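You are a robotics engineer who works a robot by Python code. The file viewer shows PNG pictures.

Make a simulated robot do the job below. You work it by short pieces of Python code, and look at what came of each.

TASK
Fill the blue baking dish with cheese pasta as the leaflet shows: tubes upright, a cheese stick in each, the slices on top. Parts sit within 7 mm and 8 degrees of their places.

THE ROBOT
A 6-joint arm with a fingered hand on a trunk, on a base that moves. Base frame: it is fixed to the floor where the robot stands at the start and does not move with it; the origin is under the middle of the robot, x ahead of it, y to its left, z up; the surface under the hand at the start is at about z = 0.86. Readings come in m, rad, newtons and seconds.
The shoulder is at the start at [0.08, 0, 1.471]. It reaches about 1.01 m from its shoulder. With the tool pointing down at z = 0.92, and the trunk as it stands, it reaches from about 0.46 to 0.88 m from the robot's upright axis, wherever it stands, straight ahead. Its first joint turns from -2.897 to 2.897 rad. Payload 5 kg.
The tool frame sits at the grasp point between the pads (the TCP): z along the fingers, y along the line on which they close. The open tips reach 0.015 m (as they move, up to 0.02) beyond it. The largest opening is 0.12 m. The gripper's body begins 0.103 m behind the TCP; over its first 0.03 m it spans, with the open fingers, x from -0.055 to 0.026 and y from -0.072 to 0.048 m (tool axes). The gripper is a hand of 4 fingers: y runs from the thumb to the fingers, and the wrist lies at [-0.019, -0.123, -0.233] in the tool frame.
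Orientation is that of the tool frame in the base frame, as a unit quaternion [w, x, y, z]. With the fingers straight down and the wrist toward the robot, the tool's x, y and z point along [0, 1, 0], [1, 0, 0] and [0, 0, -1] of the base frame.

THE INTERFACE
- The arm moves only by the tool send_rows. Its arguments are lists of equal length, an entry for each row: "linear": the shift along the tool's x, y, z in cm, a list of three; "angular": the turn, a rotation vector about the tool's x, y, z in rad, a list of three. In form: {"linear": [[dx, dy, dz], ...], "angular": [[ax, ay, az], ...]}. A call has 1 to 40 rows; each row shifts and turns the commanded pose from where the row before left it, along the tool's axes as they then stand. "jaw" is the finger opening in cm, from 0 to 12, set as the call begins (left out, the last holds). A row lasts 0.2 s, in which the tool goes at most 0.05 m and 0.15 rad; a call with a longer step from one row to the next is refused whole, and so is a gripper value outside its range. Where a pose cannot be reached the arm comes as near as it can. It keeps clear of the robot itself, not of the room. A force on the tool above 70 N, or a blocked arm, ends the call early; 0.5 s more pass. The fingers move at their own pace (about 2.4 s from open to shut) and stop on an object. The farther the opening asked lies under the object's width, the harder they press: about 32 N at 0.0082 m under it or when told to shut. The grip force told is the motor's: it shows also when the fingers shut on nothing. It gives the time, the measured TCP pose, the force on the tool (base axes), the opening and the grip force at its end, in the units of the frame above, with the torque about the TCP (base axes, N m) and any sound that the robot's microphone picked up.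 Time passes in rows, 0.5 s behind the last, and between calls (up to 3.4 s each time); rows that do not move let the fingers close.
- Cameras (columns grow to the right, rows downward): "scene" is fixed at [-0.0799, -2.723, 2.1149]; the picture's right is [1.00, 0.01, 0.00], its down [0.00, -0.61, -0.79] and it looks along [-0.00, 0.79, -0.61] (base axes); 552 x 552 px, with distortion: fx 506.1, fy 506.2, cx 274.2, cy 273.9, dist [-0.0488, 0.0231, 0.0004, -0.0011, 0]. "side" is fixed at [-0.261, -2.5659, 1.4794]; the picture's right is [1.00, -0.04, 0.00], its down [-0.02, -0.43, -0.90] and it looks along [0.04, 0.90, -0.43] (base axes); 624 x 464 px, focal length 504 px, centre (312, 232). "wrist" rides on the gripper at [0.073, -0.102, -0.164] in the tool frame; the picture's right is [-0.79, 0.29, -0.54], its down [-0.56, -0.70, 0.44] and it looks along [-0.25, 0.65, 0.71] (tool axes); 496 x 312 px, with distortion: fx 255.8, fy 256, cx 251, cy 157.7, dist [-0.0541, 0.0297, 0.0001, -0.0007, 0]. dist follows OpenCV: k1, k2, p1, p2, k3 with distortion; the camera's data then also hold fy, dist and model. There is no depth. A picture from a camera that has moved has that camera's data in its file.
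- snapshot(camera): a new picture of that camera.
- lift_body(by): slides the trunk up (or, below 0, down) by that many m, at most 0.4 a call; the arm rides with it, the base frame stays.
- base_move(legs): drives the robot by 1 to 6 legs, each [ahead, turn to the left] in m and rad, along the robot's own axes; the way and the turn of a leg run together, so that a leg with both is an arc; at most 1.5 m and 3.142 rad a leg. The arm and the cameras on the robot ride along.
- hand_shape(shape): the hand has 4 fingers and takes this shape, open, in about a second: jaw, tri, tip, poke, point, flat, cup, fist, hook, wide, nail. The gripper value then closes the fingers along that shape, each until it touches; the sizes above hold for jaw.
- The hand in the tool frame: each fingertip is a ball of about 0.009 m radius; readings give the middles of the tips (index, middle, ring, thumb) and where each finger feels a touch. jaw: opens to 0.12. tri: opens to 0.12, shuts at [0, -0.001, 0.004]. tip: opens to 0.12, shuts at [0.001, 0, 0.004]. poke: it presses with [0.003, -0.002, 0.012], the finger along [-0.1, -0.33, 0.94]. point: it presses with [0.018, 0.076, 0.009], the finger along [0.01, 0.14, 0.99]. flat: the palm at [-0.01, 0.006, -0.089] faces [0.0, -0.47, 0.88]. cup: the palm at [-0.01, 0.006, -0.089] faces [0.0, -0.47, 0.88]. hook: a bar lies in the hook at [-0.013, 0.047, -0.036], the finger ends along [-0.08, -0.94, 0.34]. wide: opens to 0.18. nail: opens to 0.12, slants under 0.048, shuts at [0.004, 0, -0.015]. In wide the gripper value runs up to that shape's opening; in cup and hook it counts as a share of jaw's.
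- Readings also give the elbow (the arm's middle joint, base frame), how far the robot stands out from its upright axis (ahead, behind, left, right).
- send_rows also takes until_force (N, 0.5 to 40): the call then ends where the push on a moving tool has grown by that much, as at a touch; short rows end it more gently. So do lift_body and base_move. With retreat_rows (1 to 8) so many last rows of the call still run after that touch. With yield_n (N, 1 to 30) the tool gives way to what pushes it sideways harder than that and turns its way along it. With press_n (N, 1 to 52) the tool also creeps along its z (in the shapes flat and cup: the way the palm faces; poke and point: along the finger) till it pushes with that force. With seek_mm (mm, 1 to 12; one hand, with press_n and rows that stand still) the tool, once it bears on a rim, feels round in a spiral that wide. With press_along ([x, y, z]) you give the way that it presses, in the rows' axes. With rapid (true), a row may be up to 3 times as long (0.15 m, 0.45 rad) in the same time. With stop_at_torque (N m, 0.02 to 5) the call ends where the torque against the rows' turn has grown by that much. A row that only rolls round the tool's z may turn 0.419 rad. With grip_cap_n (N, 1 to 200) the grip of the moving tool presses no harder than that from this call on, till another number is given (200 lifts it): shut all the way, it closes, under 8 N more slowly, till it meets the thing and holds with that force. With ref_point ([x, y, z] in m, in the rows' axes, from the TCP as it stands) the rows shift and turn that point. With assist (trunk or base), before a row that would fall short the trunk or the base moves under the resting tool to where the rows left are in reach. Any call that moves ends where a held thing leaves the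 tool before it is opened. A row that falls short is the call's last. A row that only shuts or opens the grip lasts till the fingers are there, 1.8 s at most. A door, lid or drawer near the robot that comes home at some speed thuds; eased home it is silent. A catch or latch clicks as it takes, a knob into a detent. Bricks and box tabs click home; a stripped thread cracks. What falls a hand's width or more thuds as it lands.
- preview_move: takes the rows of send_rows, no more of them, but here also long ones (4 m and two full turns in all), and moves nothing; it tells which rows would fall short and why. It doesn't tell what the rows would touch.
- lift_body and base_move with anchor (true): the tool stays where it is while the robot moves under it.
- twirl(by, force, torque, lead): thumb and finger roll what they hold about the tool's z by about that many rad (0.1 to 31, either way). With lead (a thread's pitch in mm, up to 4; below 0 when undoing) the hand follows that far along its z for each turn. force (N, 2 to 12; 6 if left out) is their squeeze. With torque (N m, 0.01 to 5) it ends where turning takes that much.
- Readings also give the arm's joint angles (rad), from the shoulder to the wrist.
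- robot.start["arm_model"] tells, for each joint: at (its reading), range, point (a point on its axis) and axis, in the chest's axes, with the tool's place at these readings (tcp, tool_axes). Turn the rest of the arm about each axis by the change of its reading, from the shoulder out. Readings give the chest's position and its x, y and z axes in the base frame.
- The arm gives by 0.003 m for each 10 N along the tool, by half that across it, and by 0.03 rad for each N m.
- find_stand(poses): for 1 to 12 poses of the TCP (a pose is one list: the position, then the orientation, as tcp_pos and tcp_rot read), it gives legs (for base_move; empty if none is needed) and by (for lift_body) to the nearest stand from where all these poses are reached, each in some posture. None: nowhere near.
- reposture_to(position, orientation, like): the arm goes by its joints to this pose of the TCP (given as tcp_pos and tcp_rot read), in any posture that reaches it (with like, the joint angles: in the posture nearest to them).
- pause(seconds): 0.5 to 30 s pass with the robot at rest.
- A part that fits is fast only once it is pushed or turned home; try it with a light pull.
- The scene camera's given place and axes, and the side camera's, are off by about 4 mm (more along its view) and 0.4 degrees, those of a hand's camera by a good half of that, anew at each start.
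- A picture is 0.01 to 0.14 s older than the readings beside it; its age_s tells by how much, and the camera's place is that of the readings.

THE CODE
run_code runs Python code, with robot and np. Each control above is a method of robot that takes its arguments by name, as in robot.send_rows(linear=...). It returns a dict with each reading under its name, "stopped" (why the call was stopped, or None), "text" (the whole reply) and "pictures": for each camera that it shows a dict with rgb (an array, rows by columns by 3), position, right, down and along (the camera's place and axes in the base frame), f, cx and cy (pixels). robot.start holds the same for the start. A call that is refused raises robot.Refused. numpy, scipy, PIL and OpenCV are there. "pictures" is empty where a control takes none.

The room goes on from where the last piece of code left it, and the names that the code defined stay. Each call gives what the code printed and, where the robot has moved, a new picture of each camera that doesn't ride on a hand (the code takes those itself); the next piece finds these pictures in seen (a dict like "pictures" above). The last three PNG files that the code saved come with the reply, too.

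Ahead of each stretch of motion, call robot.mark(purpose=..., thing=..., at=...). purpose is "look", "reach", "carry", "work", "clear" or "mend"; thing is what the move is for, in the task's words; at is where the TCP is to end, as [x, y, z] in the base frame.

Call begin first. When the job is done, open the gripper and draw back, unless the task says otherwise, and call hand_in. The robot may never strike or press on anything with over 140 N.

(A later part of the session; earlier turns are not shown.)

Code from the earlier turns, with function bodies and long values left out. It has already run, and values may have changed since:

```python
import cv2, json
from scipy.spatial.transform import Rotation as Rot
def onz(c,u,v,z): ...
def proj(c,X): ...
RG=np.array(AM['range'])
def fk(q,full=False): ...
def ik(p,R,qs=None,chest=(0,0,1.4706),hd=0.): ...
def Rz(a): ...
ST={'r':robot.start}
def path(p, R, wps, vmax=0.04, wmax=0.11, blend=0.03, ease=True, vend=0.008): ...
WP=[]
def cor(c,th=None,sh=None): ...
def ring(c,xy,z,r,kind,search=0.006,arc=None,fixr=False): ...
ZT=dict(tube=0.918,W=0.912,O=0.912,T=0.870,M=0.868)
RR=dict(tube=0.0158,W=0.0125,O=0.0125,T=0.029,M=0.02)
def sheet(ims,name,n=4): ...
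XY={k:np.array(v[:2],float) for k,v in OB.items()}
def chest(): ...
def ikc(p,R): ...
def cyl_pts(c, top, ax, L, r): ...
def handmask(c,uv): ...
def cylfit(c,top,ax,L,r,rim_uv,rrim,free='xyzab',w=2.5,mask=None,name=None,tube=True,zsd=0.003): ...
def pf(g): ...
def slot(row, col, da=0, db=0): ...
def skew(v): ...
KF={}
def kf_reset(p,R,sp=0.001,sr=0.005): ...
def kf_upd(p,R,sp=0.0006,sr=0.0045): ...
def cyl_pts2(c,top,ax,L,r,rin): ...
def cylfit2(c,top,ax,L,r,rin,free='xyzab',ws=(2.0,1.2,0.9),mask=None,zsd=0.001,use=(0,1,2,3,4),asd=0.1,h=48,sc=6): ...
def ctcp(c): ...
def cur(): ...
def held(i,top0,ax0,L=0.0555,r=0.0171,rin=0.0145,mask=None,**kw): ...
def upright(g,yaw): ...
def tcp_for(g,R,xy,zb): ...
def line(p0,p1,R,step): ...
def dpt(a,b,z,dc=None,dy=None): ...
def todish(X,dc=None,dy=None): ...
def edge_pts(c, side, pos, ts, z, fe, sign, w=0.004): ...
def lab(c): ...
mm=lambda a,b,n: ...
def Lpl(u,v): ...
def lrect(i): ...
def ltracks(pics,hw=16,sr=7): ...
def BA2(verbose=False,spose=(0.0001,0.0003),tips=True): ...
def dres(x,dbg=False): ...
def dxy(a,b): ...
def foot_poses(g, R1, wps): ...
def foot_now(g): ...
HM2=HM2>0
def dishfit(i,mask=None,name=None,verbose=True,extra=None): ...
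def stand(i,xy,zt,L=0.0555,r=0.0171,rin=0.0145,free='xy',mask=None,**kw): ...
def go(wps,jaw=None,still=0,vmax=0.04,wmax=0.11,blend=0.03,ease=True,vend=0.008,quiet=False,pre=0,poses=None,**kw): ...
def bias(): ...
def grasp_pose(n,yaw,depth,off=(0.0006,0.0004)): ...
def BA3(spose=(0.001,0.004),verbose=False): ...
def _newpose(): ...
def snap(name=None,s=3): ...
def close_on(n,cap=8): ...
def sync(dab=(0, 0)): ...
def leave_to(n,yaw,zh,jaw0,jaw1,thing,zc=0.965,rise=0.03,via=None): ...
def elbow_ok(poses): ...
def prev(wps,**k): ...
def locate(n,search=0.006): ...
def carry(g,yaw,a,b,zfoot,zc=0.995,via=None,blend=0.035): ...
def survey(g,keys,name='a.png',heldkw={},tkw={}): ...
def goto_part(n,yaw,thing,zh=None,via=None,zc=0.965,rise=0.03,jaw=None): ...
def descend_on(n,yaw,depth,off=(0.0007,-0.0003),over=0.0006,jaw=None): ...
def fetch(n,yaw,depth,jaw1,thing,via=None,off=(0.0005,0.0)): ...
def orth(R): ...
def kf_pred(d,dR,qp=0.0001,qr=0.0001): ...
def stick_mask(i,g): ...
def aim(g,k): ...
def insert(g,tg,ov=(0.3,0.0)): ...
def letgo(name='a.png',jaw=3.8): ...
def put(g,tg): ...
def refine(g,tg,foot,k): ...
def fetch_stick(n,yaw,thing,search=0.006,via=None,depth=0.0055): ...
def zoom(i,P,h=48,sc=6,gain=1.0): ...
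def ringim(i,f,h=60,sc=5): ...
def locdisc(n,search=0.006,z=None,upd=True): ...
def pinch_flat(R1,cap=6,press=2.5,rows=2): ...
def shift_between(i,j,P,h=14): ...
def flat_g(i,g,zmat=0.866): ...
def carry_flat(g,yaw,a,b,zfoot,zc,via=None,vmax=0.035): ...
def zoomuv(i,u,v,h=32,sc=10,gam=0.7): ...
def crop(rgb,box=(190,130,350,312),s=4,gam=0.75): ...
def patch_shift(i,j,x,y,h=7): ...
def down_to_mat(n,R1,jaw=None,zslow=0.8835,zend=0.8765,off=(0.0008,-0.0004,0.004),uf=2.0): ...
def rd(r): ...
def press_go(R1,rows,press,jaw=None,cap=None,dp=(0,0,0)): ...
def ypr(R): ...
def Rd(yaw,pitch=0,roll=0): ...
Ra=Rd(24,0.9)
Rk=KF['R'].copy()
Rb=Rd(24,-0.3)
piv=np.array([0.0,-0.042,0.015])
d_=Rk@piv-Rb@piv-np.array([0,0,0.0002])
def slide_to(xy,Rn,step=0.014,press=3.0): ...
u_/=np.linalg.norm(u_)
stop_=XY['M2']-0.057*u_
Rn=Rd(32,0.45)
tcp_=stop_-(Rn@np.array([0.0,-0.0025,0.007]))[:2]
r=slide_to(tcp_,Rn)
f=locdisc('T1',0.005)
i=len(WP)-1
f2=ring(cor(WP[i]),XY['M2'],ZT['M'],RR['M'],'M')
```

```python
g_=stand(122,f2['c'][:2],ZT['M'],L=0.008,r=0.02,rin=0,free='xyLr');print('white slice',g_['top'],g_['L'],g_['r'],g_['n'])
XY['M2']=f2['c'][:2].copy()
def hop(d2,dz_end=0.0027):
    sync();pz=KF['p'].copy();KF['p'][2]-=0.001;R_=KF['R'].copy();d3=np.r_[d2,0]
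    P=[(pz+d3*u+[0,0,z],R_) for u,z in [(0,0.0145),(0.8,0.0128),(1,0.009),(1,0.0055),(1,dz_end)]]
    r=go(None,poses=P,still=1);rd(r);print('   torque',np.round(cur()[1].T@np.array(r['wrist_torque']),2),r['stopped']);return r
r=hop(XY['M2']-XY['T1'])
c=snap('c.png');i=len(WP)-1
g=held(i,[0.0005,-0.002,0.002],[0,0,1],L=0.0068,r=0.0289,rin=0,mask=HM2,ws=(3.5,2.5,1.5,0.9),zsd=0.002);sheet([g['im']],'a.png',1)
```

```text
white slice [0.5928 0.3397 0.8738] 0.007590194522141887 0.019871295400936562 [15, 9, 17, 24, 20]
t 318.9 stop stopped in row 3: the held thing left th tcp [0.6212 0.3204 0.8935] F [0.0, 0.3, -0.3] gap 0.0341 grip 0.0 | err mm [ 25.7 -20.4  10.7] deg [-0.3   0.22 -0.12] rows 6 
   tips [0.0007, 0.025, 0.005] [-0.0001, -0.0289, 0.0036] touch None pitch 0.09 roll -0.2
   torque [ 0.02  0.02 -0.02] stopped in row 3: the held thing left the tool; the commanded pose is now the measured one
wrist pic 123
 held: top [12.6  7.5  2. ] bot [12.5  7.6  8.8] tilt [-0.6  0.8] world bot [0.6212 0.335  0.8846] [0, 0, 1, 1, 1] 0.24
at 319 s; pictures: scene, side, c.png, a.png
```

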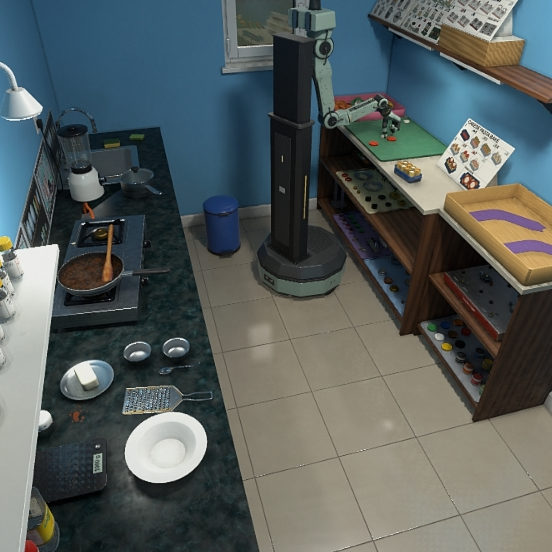

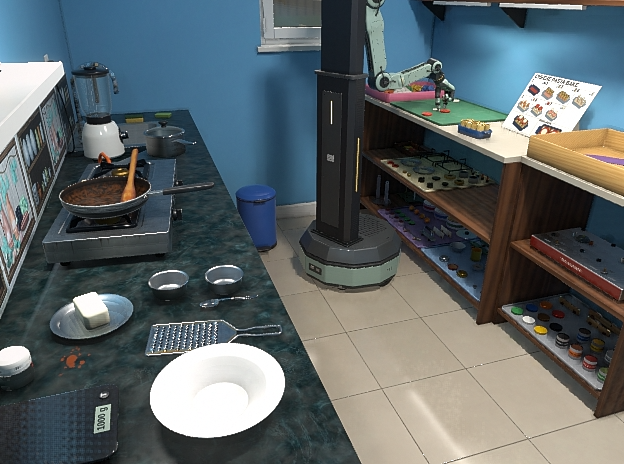

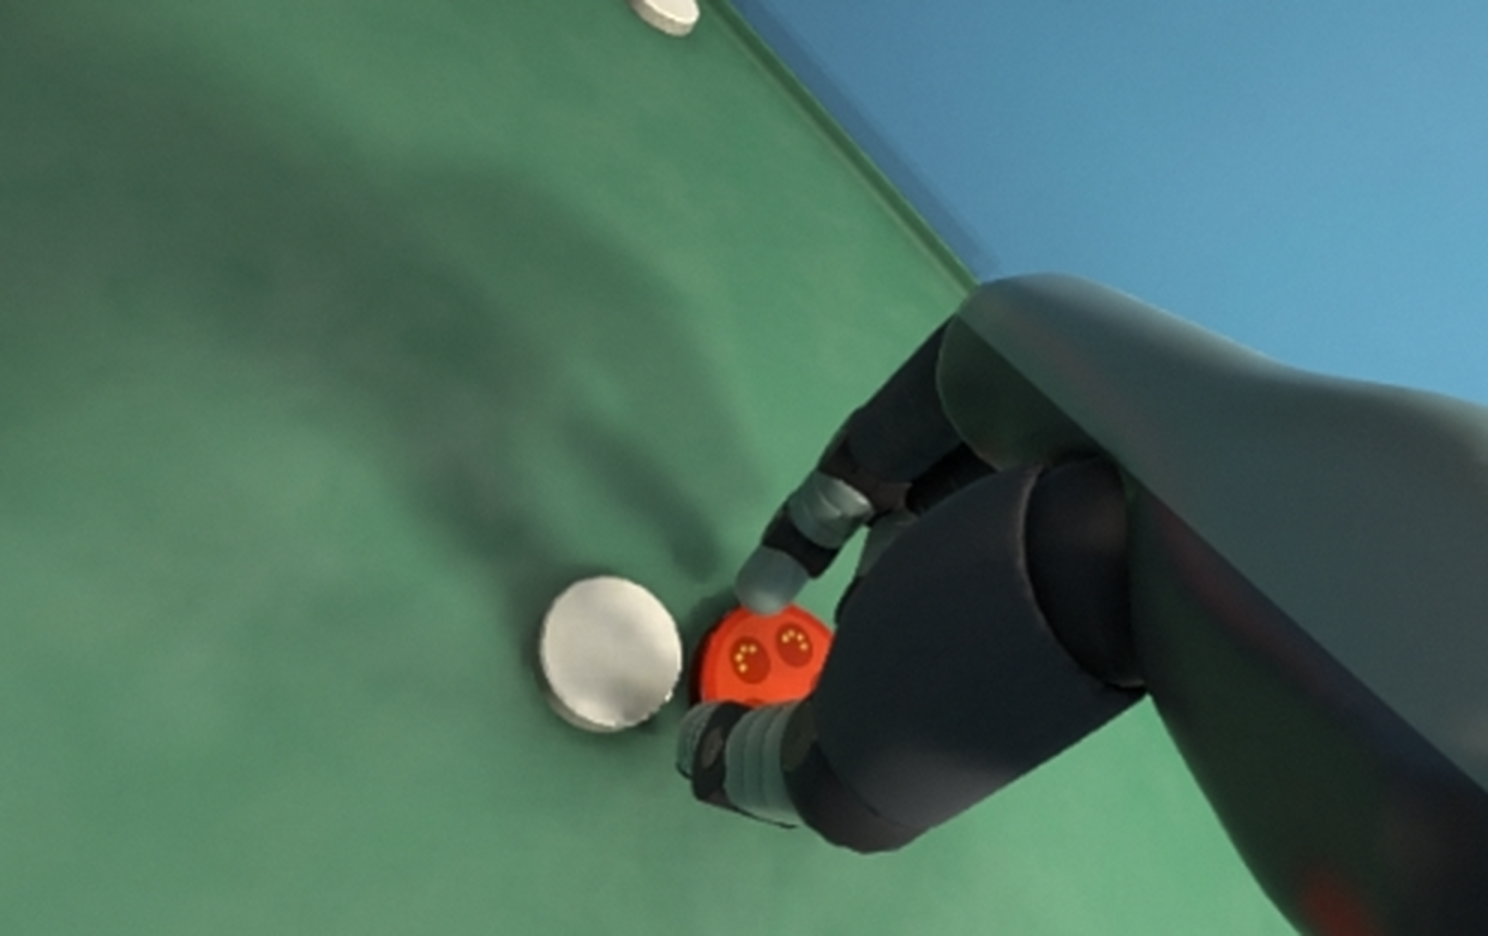

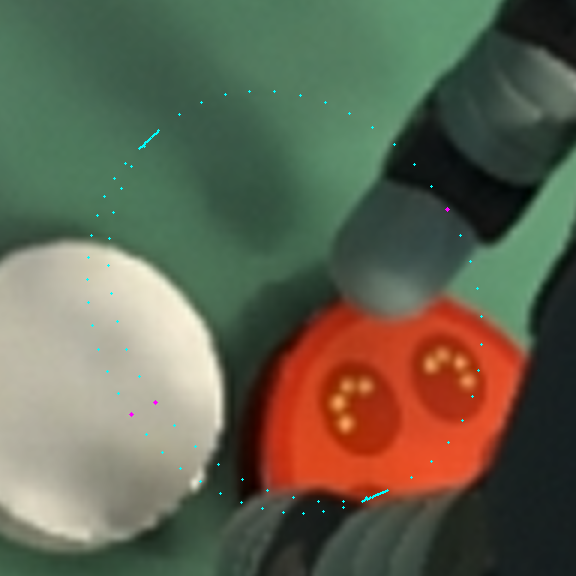

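```python
p_,R_=cur();kf_reset(p_,R_,0.0007,0.002)
f=ring(cor(WP[123]),XY['T1'],ZT['T'],RR['T'],'T',search=0.012,fixr=True);print(f['c'],f['n'],'shift in tool',np.round(1000*R_.T@np.r_[f['c'][:2]-XY['T1'],0],1))
f2=ring(cor(WP[123]),XY['M2'],ZT['M'],RR['M'],'M');print(f2['c'],f2['n'])
for j in robot.start['arm_model'].get('joints',[]) if isinstance(robot.start['arm_model'],dict) else robot.start['arm_model']: print(j)
ims=[]
for nm in ('side','scene'):
    c=seen[nm];P=np.array([WP[123]['position'],p_]);uv=proj(c,P);u,v=uv[0];h=35;sc=12;x0,y0=int(u)-h,int(v)-h
    im=cv2.warpAffine(c['rgb'],np.array([[sc,0,-x0*sc+sc/2-.5],[0,sc,-y0*sc+sc/2-.5]],float),(2*h*sc,2*h*sc),flags=cv2.INTER_CUBIC)
    for a,b in uv: cv2.circle(im,(int((a-x0+.5)*sc),int((b-y0+.5)*sc)),4,(255,0,255),-1)
    ims.append(im)
sheet(ims,'a.png',2)
```

```text
[0.6364 0.3016 0.8742] 19 shift in tool [-2.3 -1.3  0. ]
[0.5949 0.3387 0.8738] 56
at 319 s; pictures: a.png
```

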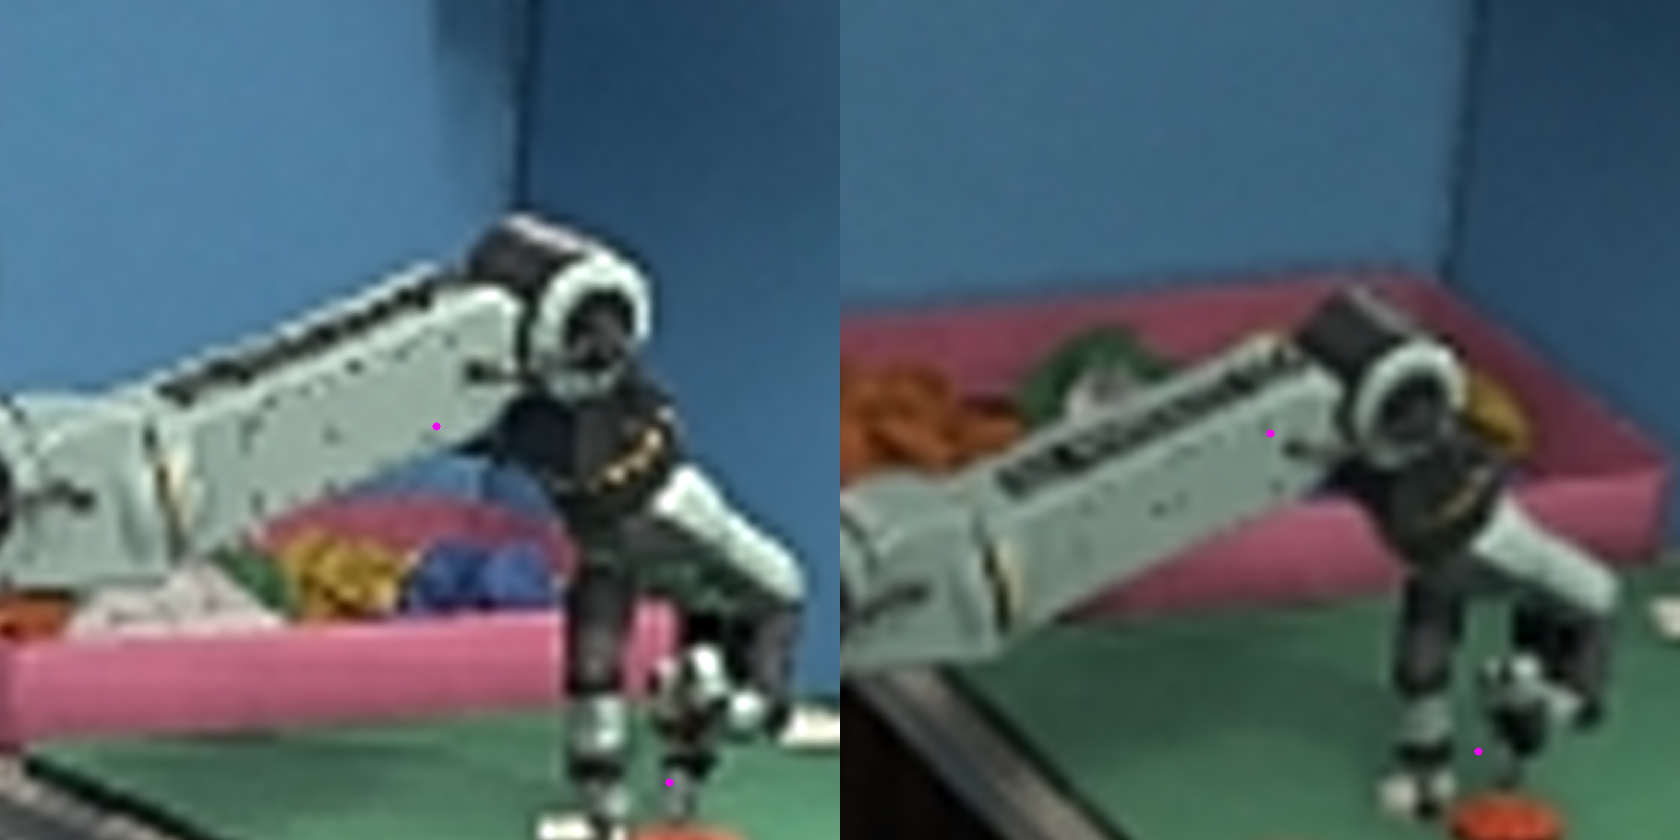

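```python
XY['T1']=np.array([0.6364,0.3016]);XY['M2']=np.array([0.5944,0.3390])
print(RG);ch=chest();qn=np.array(ST['r']['joint angles']);print(qn,ch)
def show(nm,p,R,qs=None):
    q,e=ik(np.array(p),R,qn if qs is None else qs,**ch);pts=fk(q,True)[2];W=pts@Rz(np.degrees(ch['hd'])).T+np.array(ch['chest'])
    print(nm,'q',np.round(q,2),'e',round(e,4),'elbow ahead',round(pts[3][0],3),'elbow',np.round(W[3],2),'wrist',np.round(W[5],2));return q
for yaw in (0,15,32,50):
    show('T1 %d'%yaw,np.r_[XY['T1'],0.878],Rd(yaw,0,-60))
for yaw in (-60,-45,-30,-15,0):
    show('T2 %d'%yaw,np.r_[XY['T2'],0.878],Rd(yaw,0,-60))
for yaw in (-45,-25,0,10,25):
    show('dishR %d'%yaw,np.r_[dxy(0,-36),0.938],Rd(yaw,0,-60));show('dishL %d'%yaw,np.r_[dxy(0,36),0.938],Rd(yaw,0,-60))
for yaw in (-60,-45,-30,-15,60,75,90):
    show('T2 upright %d'%yaw,np.r_[XY['T2'],0.88],Rd(yaw,0,0))
```

```text
[[-2.8623  2.8623]
 [-1.1519  2.1642]
 [ 0.      0.    ]
 [ 0.0349  2.5656]
 [-2.8623  2.8623]
 [-2.0071  2.0071]
 [-3.002   3.002 ]]
[ 0.342  0.091  0.     1.761  0.105 -1.21  -0.173] {'chest': [0.0856, 0.0291, 1.4709], 'hd': np.float64(0.7297231633405505)}
T1 0 q [-0.11  0.51  0.    0.8  -1.14 -1.58  0.62] e 0.0 elbow ahead 0.312 elbow [0.3  0.26 1.14] wrist [0.51 0.49 1.01]
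T1 15 q [-0.13  0.31  0.    1.12 -1.17 -1.41  0.41] e 0.0 elbow ahead 0.24 elbow [0.25 0.2  1.1 ] wrist [0.47 0.46 1.01]
T1 32 q [-0.11  0.13  0.    1.38 -1.15 -1.15  0.21] e 0.0 elbow ahead 0.169 elbow [0.21 0.15 1.07] wrist [0.43 0.4  1.01]
T1 50 q [-0.02 -0.03  0.    1.57 -1.03 -0.8  -0.04] e 0.0 elbow ahead 0.105 elbow [0.16 0.1  1.06] wrist [0.41 0.33 1.01]
T2 -60 q [ 0.09  0.89  0.    0.03 -0.59 -1.95  1.4 ] e 0.0032 elbow ahead 0.419 elbow [0.42 0.29 1.24] wrist [0.62 0.43 1.01]
T2 -45 q [ 0.01  0.7   0.    0.39 -0.78 -2.01  1.15] e 0.0215 elbow ahead 0.371 elbow [0.36 0.27 1.18] wrist [0.58 0.46 0.99]
T2 -30 q [-0.08  0.39  0.    0.98 -0.99 -2.01  0.8 ] e 0.0123 elbow ahead 0.27 elbow [0.28 0.22 1.11] wrist [0.5  0.45 1.  ]
T2 -15 q [-0.16  0.24  0.    1.23 -1.09 -1.92  0.62] e 0.0 elbow ahead 0.213 elbow [0.23 0.19 1.08] wrist [0.44 0.45 1.01]
T2 0 q [-0.22  0.1   0.    1.41 -1.14 -1.76  0.48] e 0.0 elbow ahead 0.157 elbow [0.19 0.15 1.07] wrist [0.39 0.42 1.01]
dishR -45 q [ 0.9   0.47  0.    1.06 -1.16 -1.46  0.34] e 0.0 elbow ahead 0.216 elbow [0.36 0.05 1.13] wrist [ 0.69 -0.01  1.07]
dishL -45 q [ 0.78  0.36  0.    1.24 -1.16 -1.59  0.32] e 0.0 elbow ahead 0.206 elbow [0.32 0.07 1.1 ] wrist [0.66 0.05 1.07]
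dishR -25 q [ 0.92  0.24  0.    1.4  -1.09 -1.18  0.06] e 0.0 elbow ahead 0.162 elbow [0.28 0.06 1.09] wrist [ 0.61 -0.01  1.07]
dishL -25 q [ 0.79  0.15  0.    1.53 -1.11 -1.31  0.1 ] e 0.0 elbow ahead 0.149 elbow [0.24 0.08 1.07] wrist [0.58 0.06 1.07]
dishR 0 q [ 1.05  0.04  0.    1.66 -0.75 -0.75 -0.4 ] e 0.0 elbow ahead 0.107 elbow [0.2  0.07 1.07] wrist [ 0.52 -0.04  1.07]
dishL 0 q [ 0.9  -0.07  0.    1.78 -0.87 -0.87 -0.27] e 0.0 elbow ahead 0.086 elbow [0.15 0.08 1.06] wrist [0.49 0.02 1.07]
dishR 10 q [ 1.14 -0.01  0.    1.72 -0.45 -0.61 -0.75] e 0.0 elbow ahead 0.094 elbow [0.18 0.07 1.06] wrist [ 0.49 -0.07  1.07]
dishL 10 q [ 0.99 -0.14  0.    1.85 -0.63 -0.69 -0.54] e 0.0 elbow ahead 0.071 elbow [0.13 0.09 1.06] wrist [ 0.46 -0.    1.07]
dishR 25 q [ 1.29 -0.04  0.    1.75  0.25 -0.57 -1.51] e 0.0 elbow ahead 0.086 elbow [0.16 0.07 1.06] wrist [ 0.45 -0.11  1.07]
dishL 25 q [ 1.17 -0.19  0.    1.89  0.03 -0.55 -1.27] e 0.0 elbow ahead 0.065 elbow [0.11 0.1  1.06] wrist [ 0.42 -0.05  1.07]
T2 upright -60 q [ 0.03 -0.    0.    1.83 -0.67 -1.88  1.55] e 0.0 elbow ahead 0.117 elbow [0.17 0.11 1.06] wrist [0.43 0.33 1.11]
T2 upright -45 q [ 0.04 -0.08  0.    1.92 -0.65 -1.73  1.34] e 0.0 elbow ahead 0.085 elbow [0.15 0.09 1.06] wrist [0.41 0.3  1.11]
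T2 upright -30 q [ 0.08 -0.16  0.    1.99 -0.59 -1.55  1.1 ] e 0.0 elbow ahead 0.055 elbow [0.13 0.07 1.06] wrist [0.39 0.27 1.11]
T2 upright -15 q [ 0.15 -0.22  0.    2.04 -0.48 -1.38  0.83] e 0.0 elbow ahead 0.031 elbow [0.1  0.05 1.07] wrist [0.39 0.24 1.11]
T2 upright 60 q [ 0.64 -0.14  0.    1.97  0.52 -1.44 -0.92] e 0.0 elbow ahead 0.067 elbow [0.13 0.08 1.06] wrist [0.47 0.11 1.11]
T2 upright 75 q [ 0.67 -0.06  0.    1.89  0.61 -1.59 -1.16] e 0.0 elbow ahead 0.091 elbow [0.16 0.08 1.06] wrist [0.5  0.1  1.11]
T2 upright 90 q [ 0.67  0.02  0.    1.81  0.65 -1.74 -1.37] e 0.0 elbow ahead 0.116 elbow [0.19 0.09 1.06] wrist [0.53 0.11 1.11]
at 319 s; pictures: none, as the robot has not moved
```

```python
ims=[]
cw=robot.start['pictures']['wrist']
for nm in ('side','scene'):
    c=robot.start['pictures'][nm];P=np.array([cw['position'],robot.start['tcp_pos']]);uv=proj(c,P);u,v=uv[0];h=30;sc=14;x0,y0=int(u)-h,int(v)-h
    im=cv2.warpAffine(c['rgb'],np.array([[sc,0,-x0*sc+sc/2-.5],[0,sc,-y0*sc+sc/2-.5]],float),(2*h*sc,2*h*sc),flags=cv2.INTER_CUBIC)
    im=(255*(im/255.)**0.7).astype(np.uint8)
    for a,b in uv: cv2.circle(im,(int((a-x0+.5)*sc),int((b-y0+.5)*sc)),4,(255,0,255),-1)
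    ims.append(im)
sheet(ims,'a.png',2)
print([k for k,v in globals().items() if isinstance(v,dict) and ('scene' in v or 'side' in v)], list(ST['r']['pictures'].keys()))
```

```text
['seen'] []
at 319 s; pictures: a.png
```

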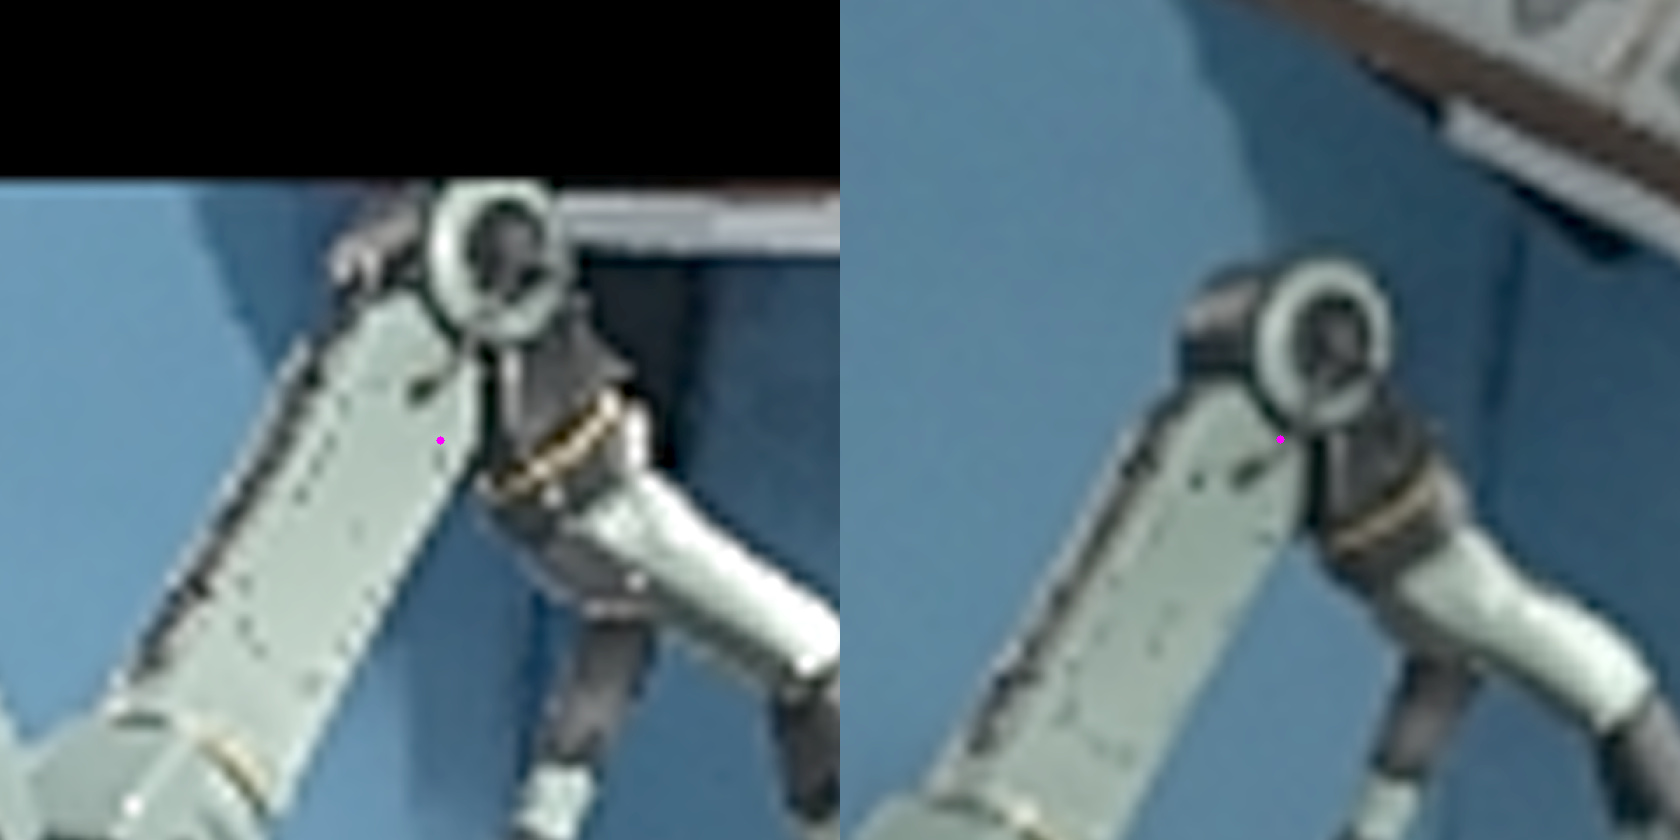

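```python
OFF=np.array([0.0,-0.0008,0.0045])
Ra=Rd(22,-0.6,-60);tg_=np.r_[XY['T1']-(Ra@OFF)[:2],0.8925]
wps=[(np.r_[0.5*(KF['p'][:2]+tg_[:2]),0.899],Rd(27,0,-30)),(tg_,Ra)]
assert prev(wps,wmax=0.12)
robot.mark(purpose='mend',thing='tomato slice',at=[*tg_[:2],0.878])
r=go(wps,wmax=0.12,jaw=7.0,still=1,grip_cap_n=4);rd(r);print(r['stopped'],'out of reach' in r['text'])
c=snap('c.png');print('camera at',c['position'])
```

```text
preview 13 every row is in reach elbow 0.151 ik 0.0
t 322.8 stop  tcp [0.6338 0.3071 0.8931] F [0.0, -0.1, 0.1] gap 0.0699 grip 0.2 | err mm [-1.9  1.6  0.6] deg [ 0.13 -0.23  0.06] rows 14 
   tips [0.0, 0.0441, 0.0055] [0.0002, -0.0452, 0.0034] touch None pitch -0.34 roll -49.6
None False
wrist pic 124
camera at [0.4723 0.435  0.9124]
at 323 s; pictures: scene, side, c.png
```

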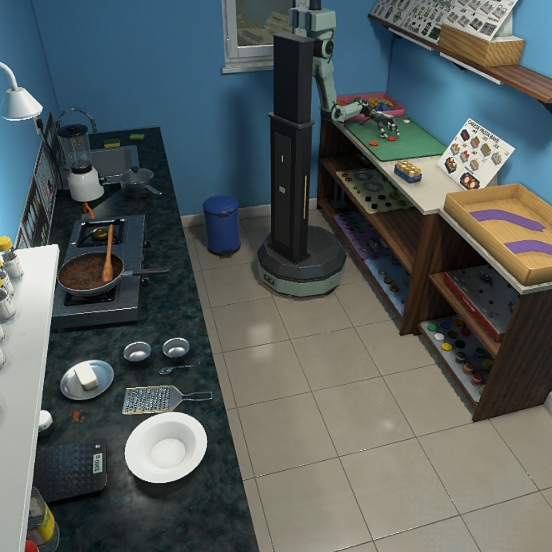

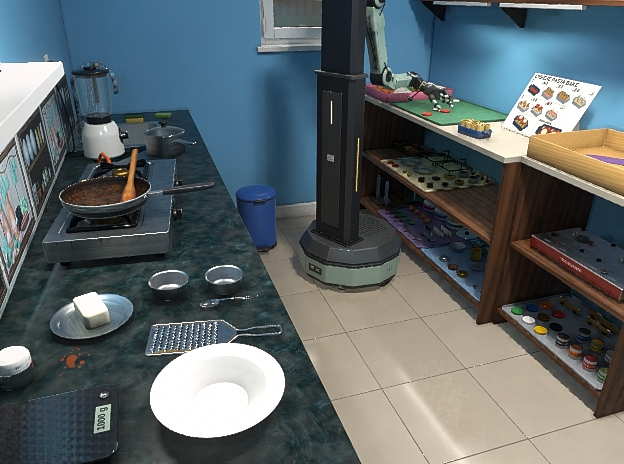

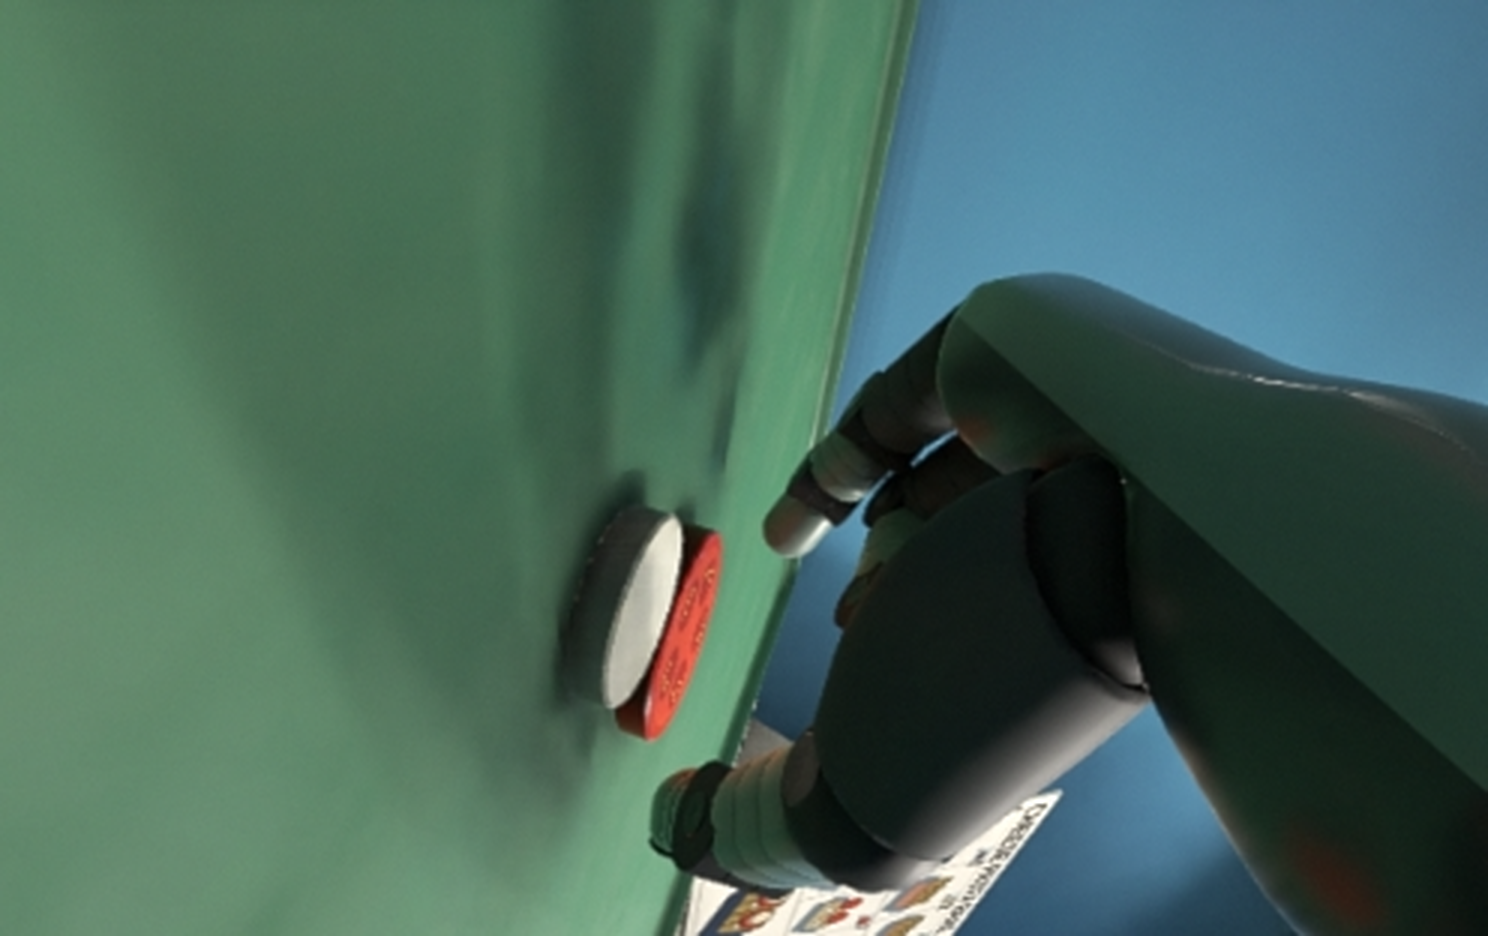

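```python
sh=[]
for (a,b),(c_,d_) in [((703,623),(749,660)),((753,609),(793,643))]:
    s_=patch_shift(122,122,int(a/3),int(b/3));A_=onz(cor(WP[122]),a/3-0.33,b/3-0.33,0.8738);B_=onz(cor(WP[123]),c_/3-0.33,d_/3-0.33,0.8738);sh.append((B_-A_)[:2])
g122=stand(122,[0.6363,0.3043],0.8738,L=0.007,r=0.0289,rin=0,free='xy');m122=onz(cor(WP[122]),533/3,613/3,0.8738);m123=onz(cor(WP[123]),611/3,650/3,0.8738)
print(sh,g122['top'],g122['n'],m123-m122)
XY['T1']=g122['top'][:2]+np.mean(sh,0);print(XY['T1'])
g_=stand(124,XY['T1'],0.8738,L=0.007,r=0.0289,rin=0,free='xy',ws=(2,1.2));print(g_['top'],g_['n']);sheet([g122['im'],g_['im']],'a.png',2)
assert np.linalg.norm(XY['T1']-[0.6364,0.3025])<0.004
r=down_to_mat('T1',Ra,zslow=0.8835,zend=0.8745,off=OFF,uf=2.0);print(np.round(r['wrist_torque'],2))
c=snap('c.png');print('camera at',c['position'])
```

```text
[array([-0.001 , -0.0012]), array([-0.0005, -0.0007])] [0.6364 0.3029 0.8738] [16, 0, 11, 7, 11] [ 0.0025 -0.0012  0.    ]
[0.6357 0.302 ]
[0.6331 0.3036 0.8738] [16, 16, 11, 22, 18]
t 325.6 stop stopped in row 10: the force on the tool tcp [0.6364 0.3056 0.8765] F [0.6, -1.3, 2.0] gap 0.0687 grip 0.1 | err mm [ 1.4 -0.2  1.9] deg [ 0.27 -0.28  0.08] rows 10 
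stopped in row 10: the force o tips [0.0, 0.0441, 0.0055] [-0.0006, -0.046, 0.0029] touch [[0.0053, 0.0473, 0.0132], None, None, [0.005, -0.0498, 0.0133]]
[-0.04  0.03  0.04]
wrist pic 125
camera at [0.4748 0.4335 0.8961]
at 326 s; pictures: scene, side, a.png, c.png
```

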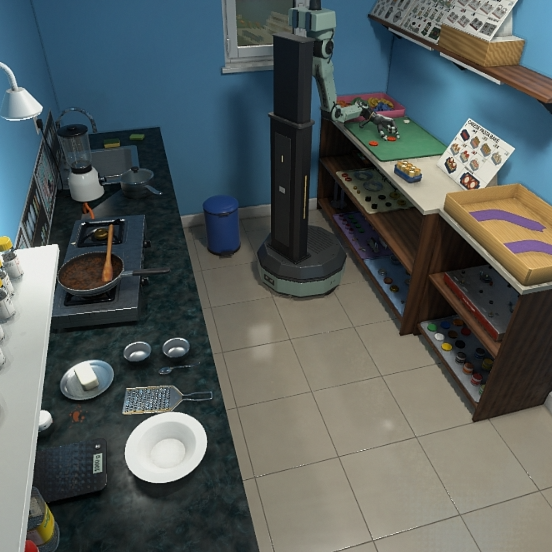

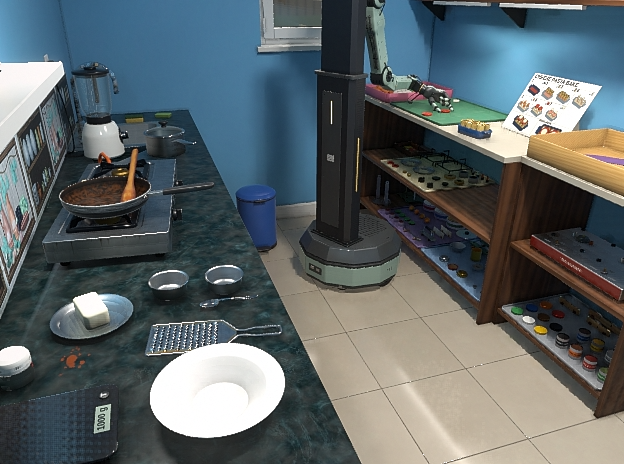

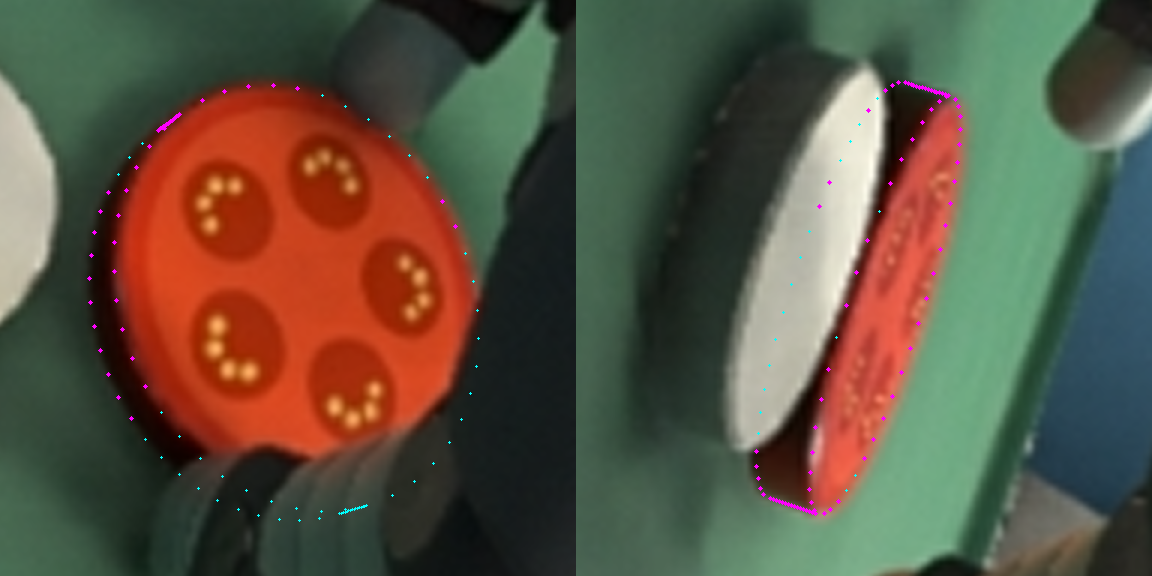

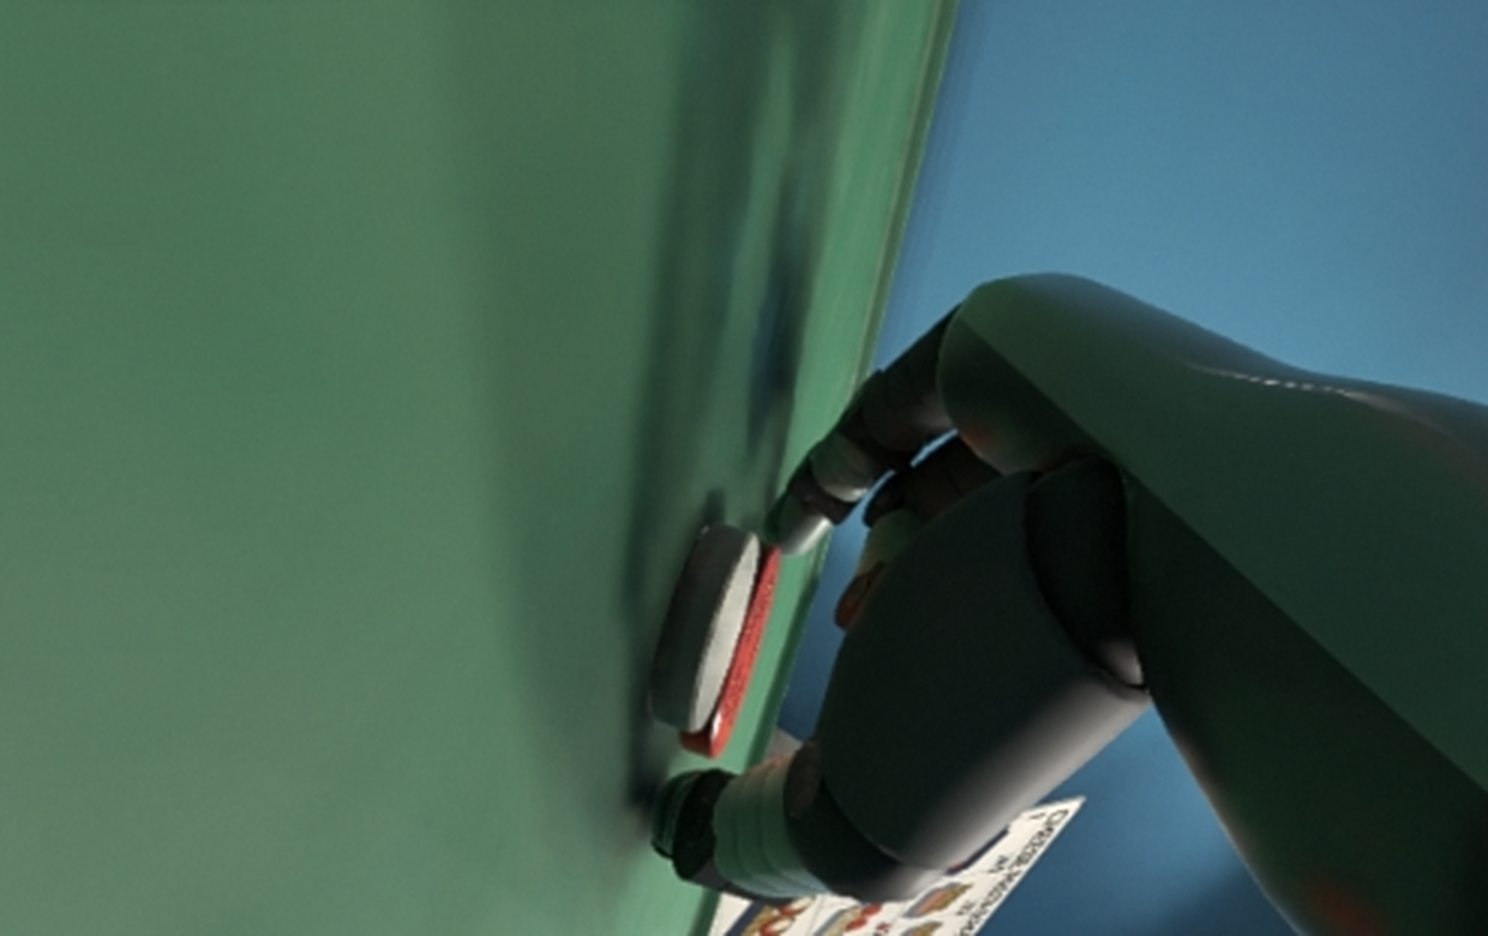

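```python
robot.mark(purpose='reach',thing='tomato slice',at=cur()[0].tolist())
r=go(None,poses=[(KF['p']-[0,0,0.0004],KF['R'].copy())],still=1,jaw=0,grip_cap_n=4.5);rd(r)
if r['grip_force']<3.5: r=go([],still=1);rd(r)
c=snap('c.png');iG=len(WP)-1;print(np.round(r['wrist_torque'],2))
dn=cur()[1].T@np.array([0,0,-1.])
for t,q in ((r['fingertips'][0],r['touch'][0]),(r['fingertips'][3],r['touch'][3])): print('contact below centre mm',round(1000*(np.array(q)-t)@dn,1),'along y',round(1000*(q[1]-t[1]),1))
```

```text
t 326.4 stop  tcp [0.6364 0.306  0.8763] F [0.8, 0.4, 1.3] gap 0.0562 grip 4.4 | err mm [0.  0.3 0.1] deg [ 0.23 -0.23  0.07] rows 2 
   tips [0.0002, 0.0365, 0.0049] [-0.0018, -0.0378, 0.0032] touch [[0.0023, 0.034, 0.0087], None, None, [0.0022, -0.0318, 0.005]] pitch -0.24 roll -49.54
wrist pic 126
[ 0.   -0.04  0.03]
contact below centre mm 3.7 along y -2.5
contact below centre mm 4.4 along y 6.0
at 326 s; pictures: scene, side, c.png
```

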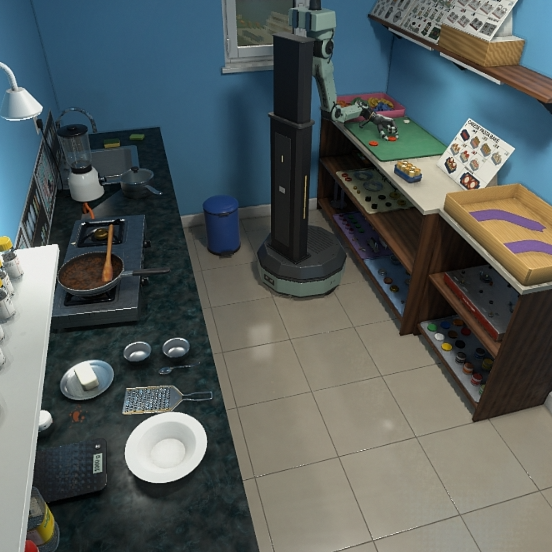

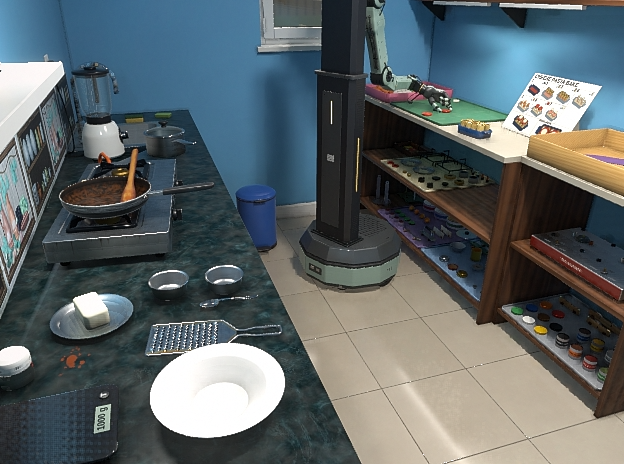

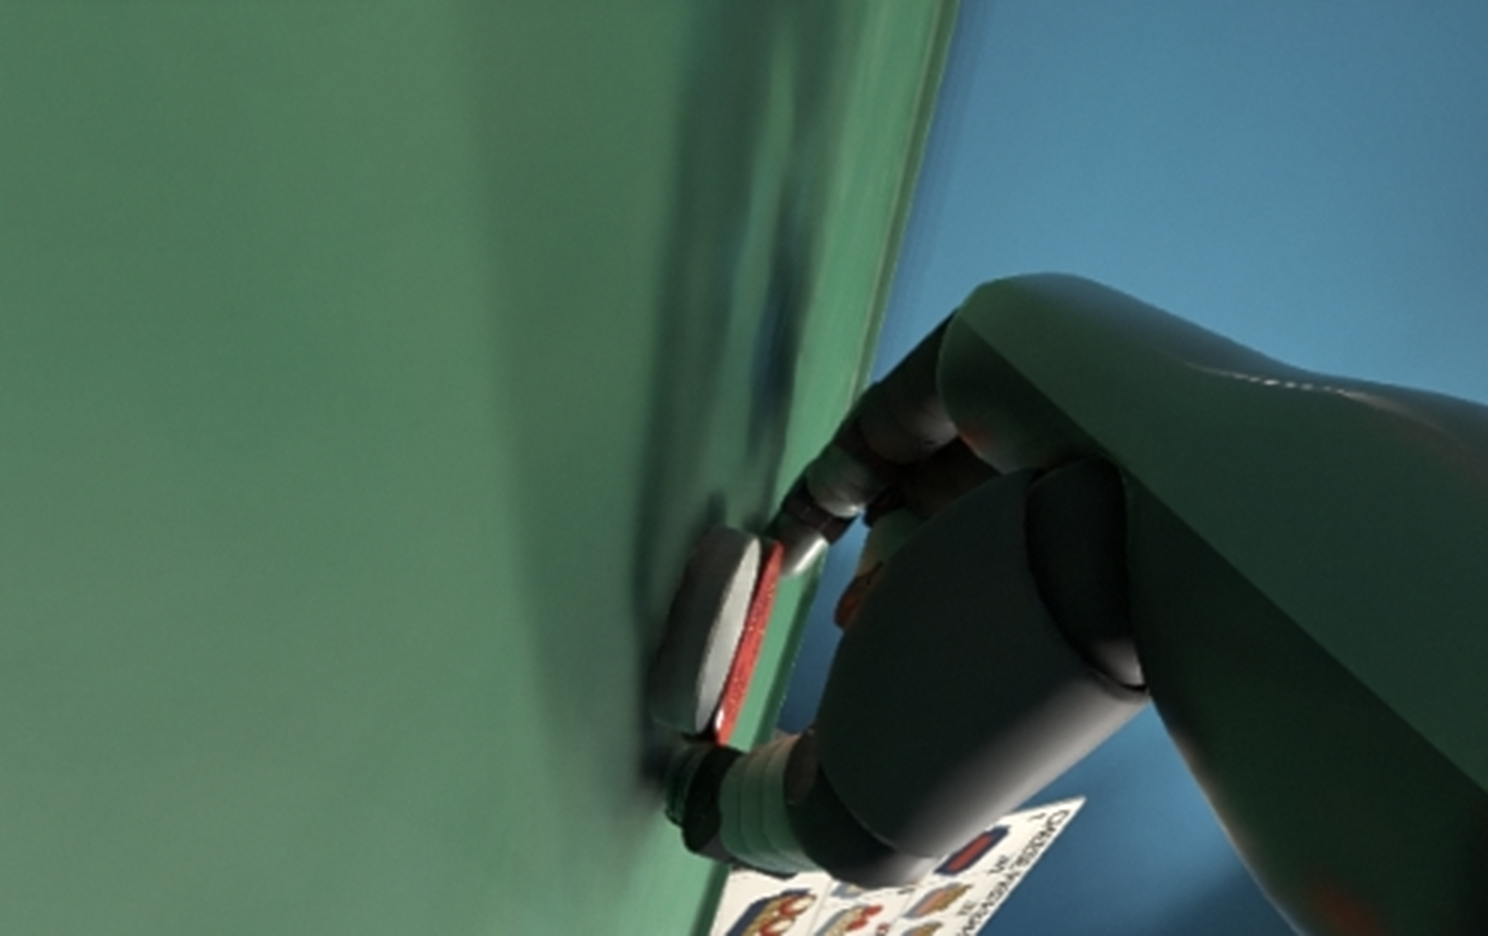

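```python
def seat(Rn,rows,press,jaw=None,cap=None):
    kw=dict(press_n=press,press_along=(KF['R'].T@np.array([0,0,-1.])).tolist())
    if cap: kw['grip_cap_n']=cap
    p_,R_=KF['p'].copy(),KF['R'].copy();ang=Rot.from_matrix(R_.T@Rn).as_rotvec()
    P=[(p_,R_@Rot.from_rotvec(ang*min(1,(j+1)/2)).as_matrix()) for j in range(rows)]
    r=go(None,poses=P,jaw=jaw,**kw);rd(r);pm,Rm=cur();left=np.cross([0,0,1.],Rm[:,1]);tq=np.array(r['wrist_torque'])@left;Fz=r.get('mean force',r['ft_force'])[2]
    print('   thumb N %.1f index N %.1f'%(Fz/2+tq/0.08,Fz/2-tq/0.08),'torque',r['wrist_torque']);KF['p']=np.r_[KF['p'][:2],pm[2]-0.00015*Fz];return r
def contacts(r):
    dn=cur()[1].T@np.array([0,0,-1.])
    for t,q in ((r['fingertips'][0],(r.get('touch') or [None]*4)[0]),(r['fingertips'][3],(r.get('touch') or [None]*4)[3])):
        if q: print('   contact below centre mm',round(1000*(np.array(q)-t)@dn,1),'along y',round(1000*(q[1]-t[1]),1),'centre z',round(cur()[0][2]-np.array(t)@dn,4))
r=seat(Rd(22,1.0,-60),5,7);contacts(r)
c=snap('c.png');iG=len(WP)-1;print('camera',c['position'])
print([patch_shift(126,iG,x,y,8) for x,y in [(234,268),(248,262),(271,173),(246,225)]])
```

```text
t 327.9 stop  tcp [0.6362 0.3061 0.8746] F [0.24, 0.89, 5.99] gap 0.0528 grip 4.6 | err mm [-0.2  0.4 -1.6] deg [-0.17 -0.05 -0.11] rows 5 
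   tips [0.0001, 0.0352, 0.0049] [-0.0029, -0.0375, 0.003] touch [[0.0011, 0.0318, 0.0063], None, None, [-0.0001, -0.0336, 0.0077]] pitch 0.99 roll -49.7
   thumb N 3.4 index N 2.6 torque [-0.07, 0.01, -0.01]
   contact below centre mm 1.6 along y -3.4 centre z 0.8727
   contact below centre mm 4.7 along y 3.9 centre z 0.8749
wrist pic 127
camera [0.4746 0.4343 0.8909]
[(array([ 1.66, -0.18]), 0.952), (array([ 1.24, -1.33]), 0.956), (array([-0.23,  0.71]), 0.993), None]
at 328 s; pictures: scene, side, c.png
```

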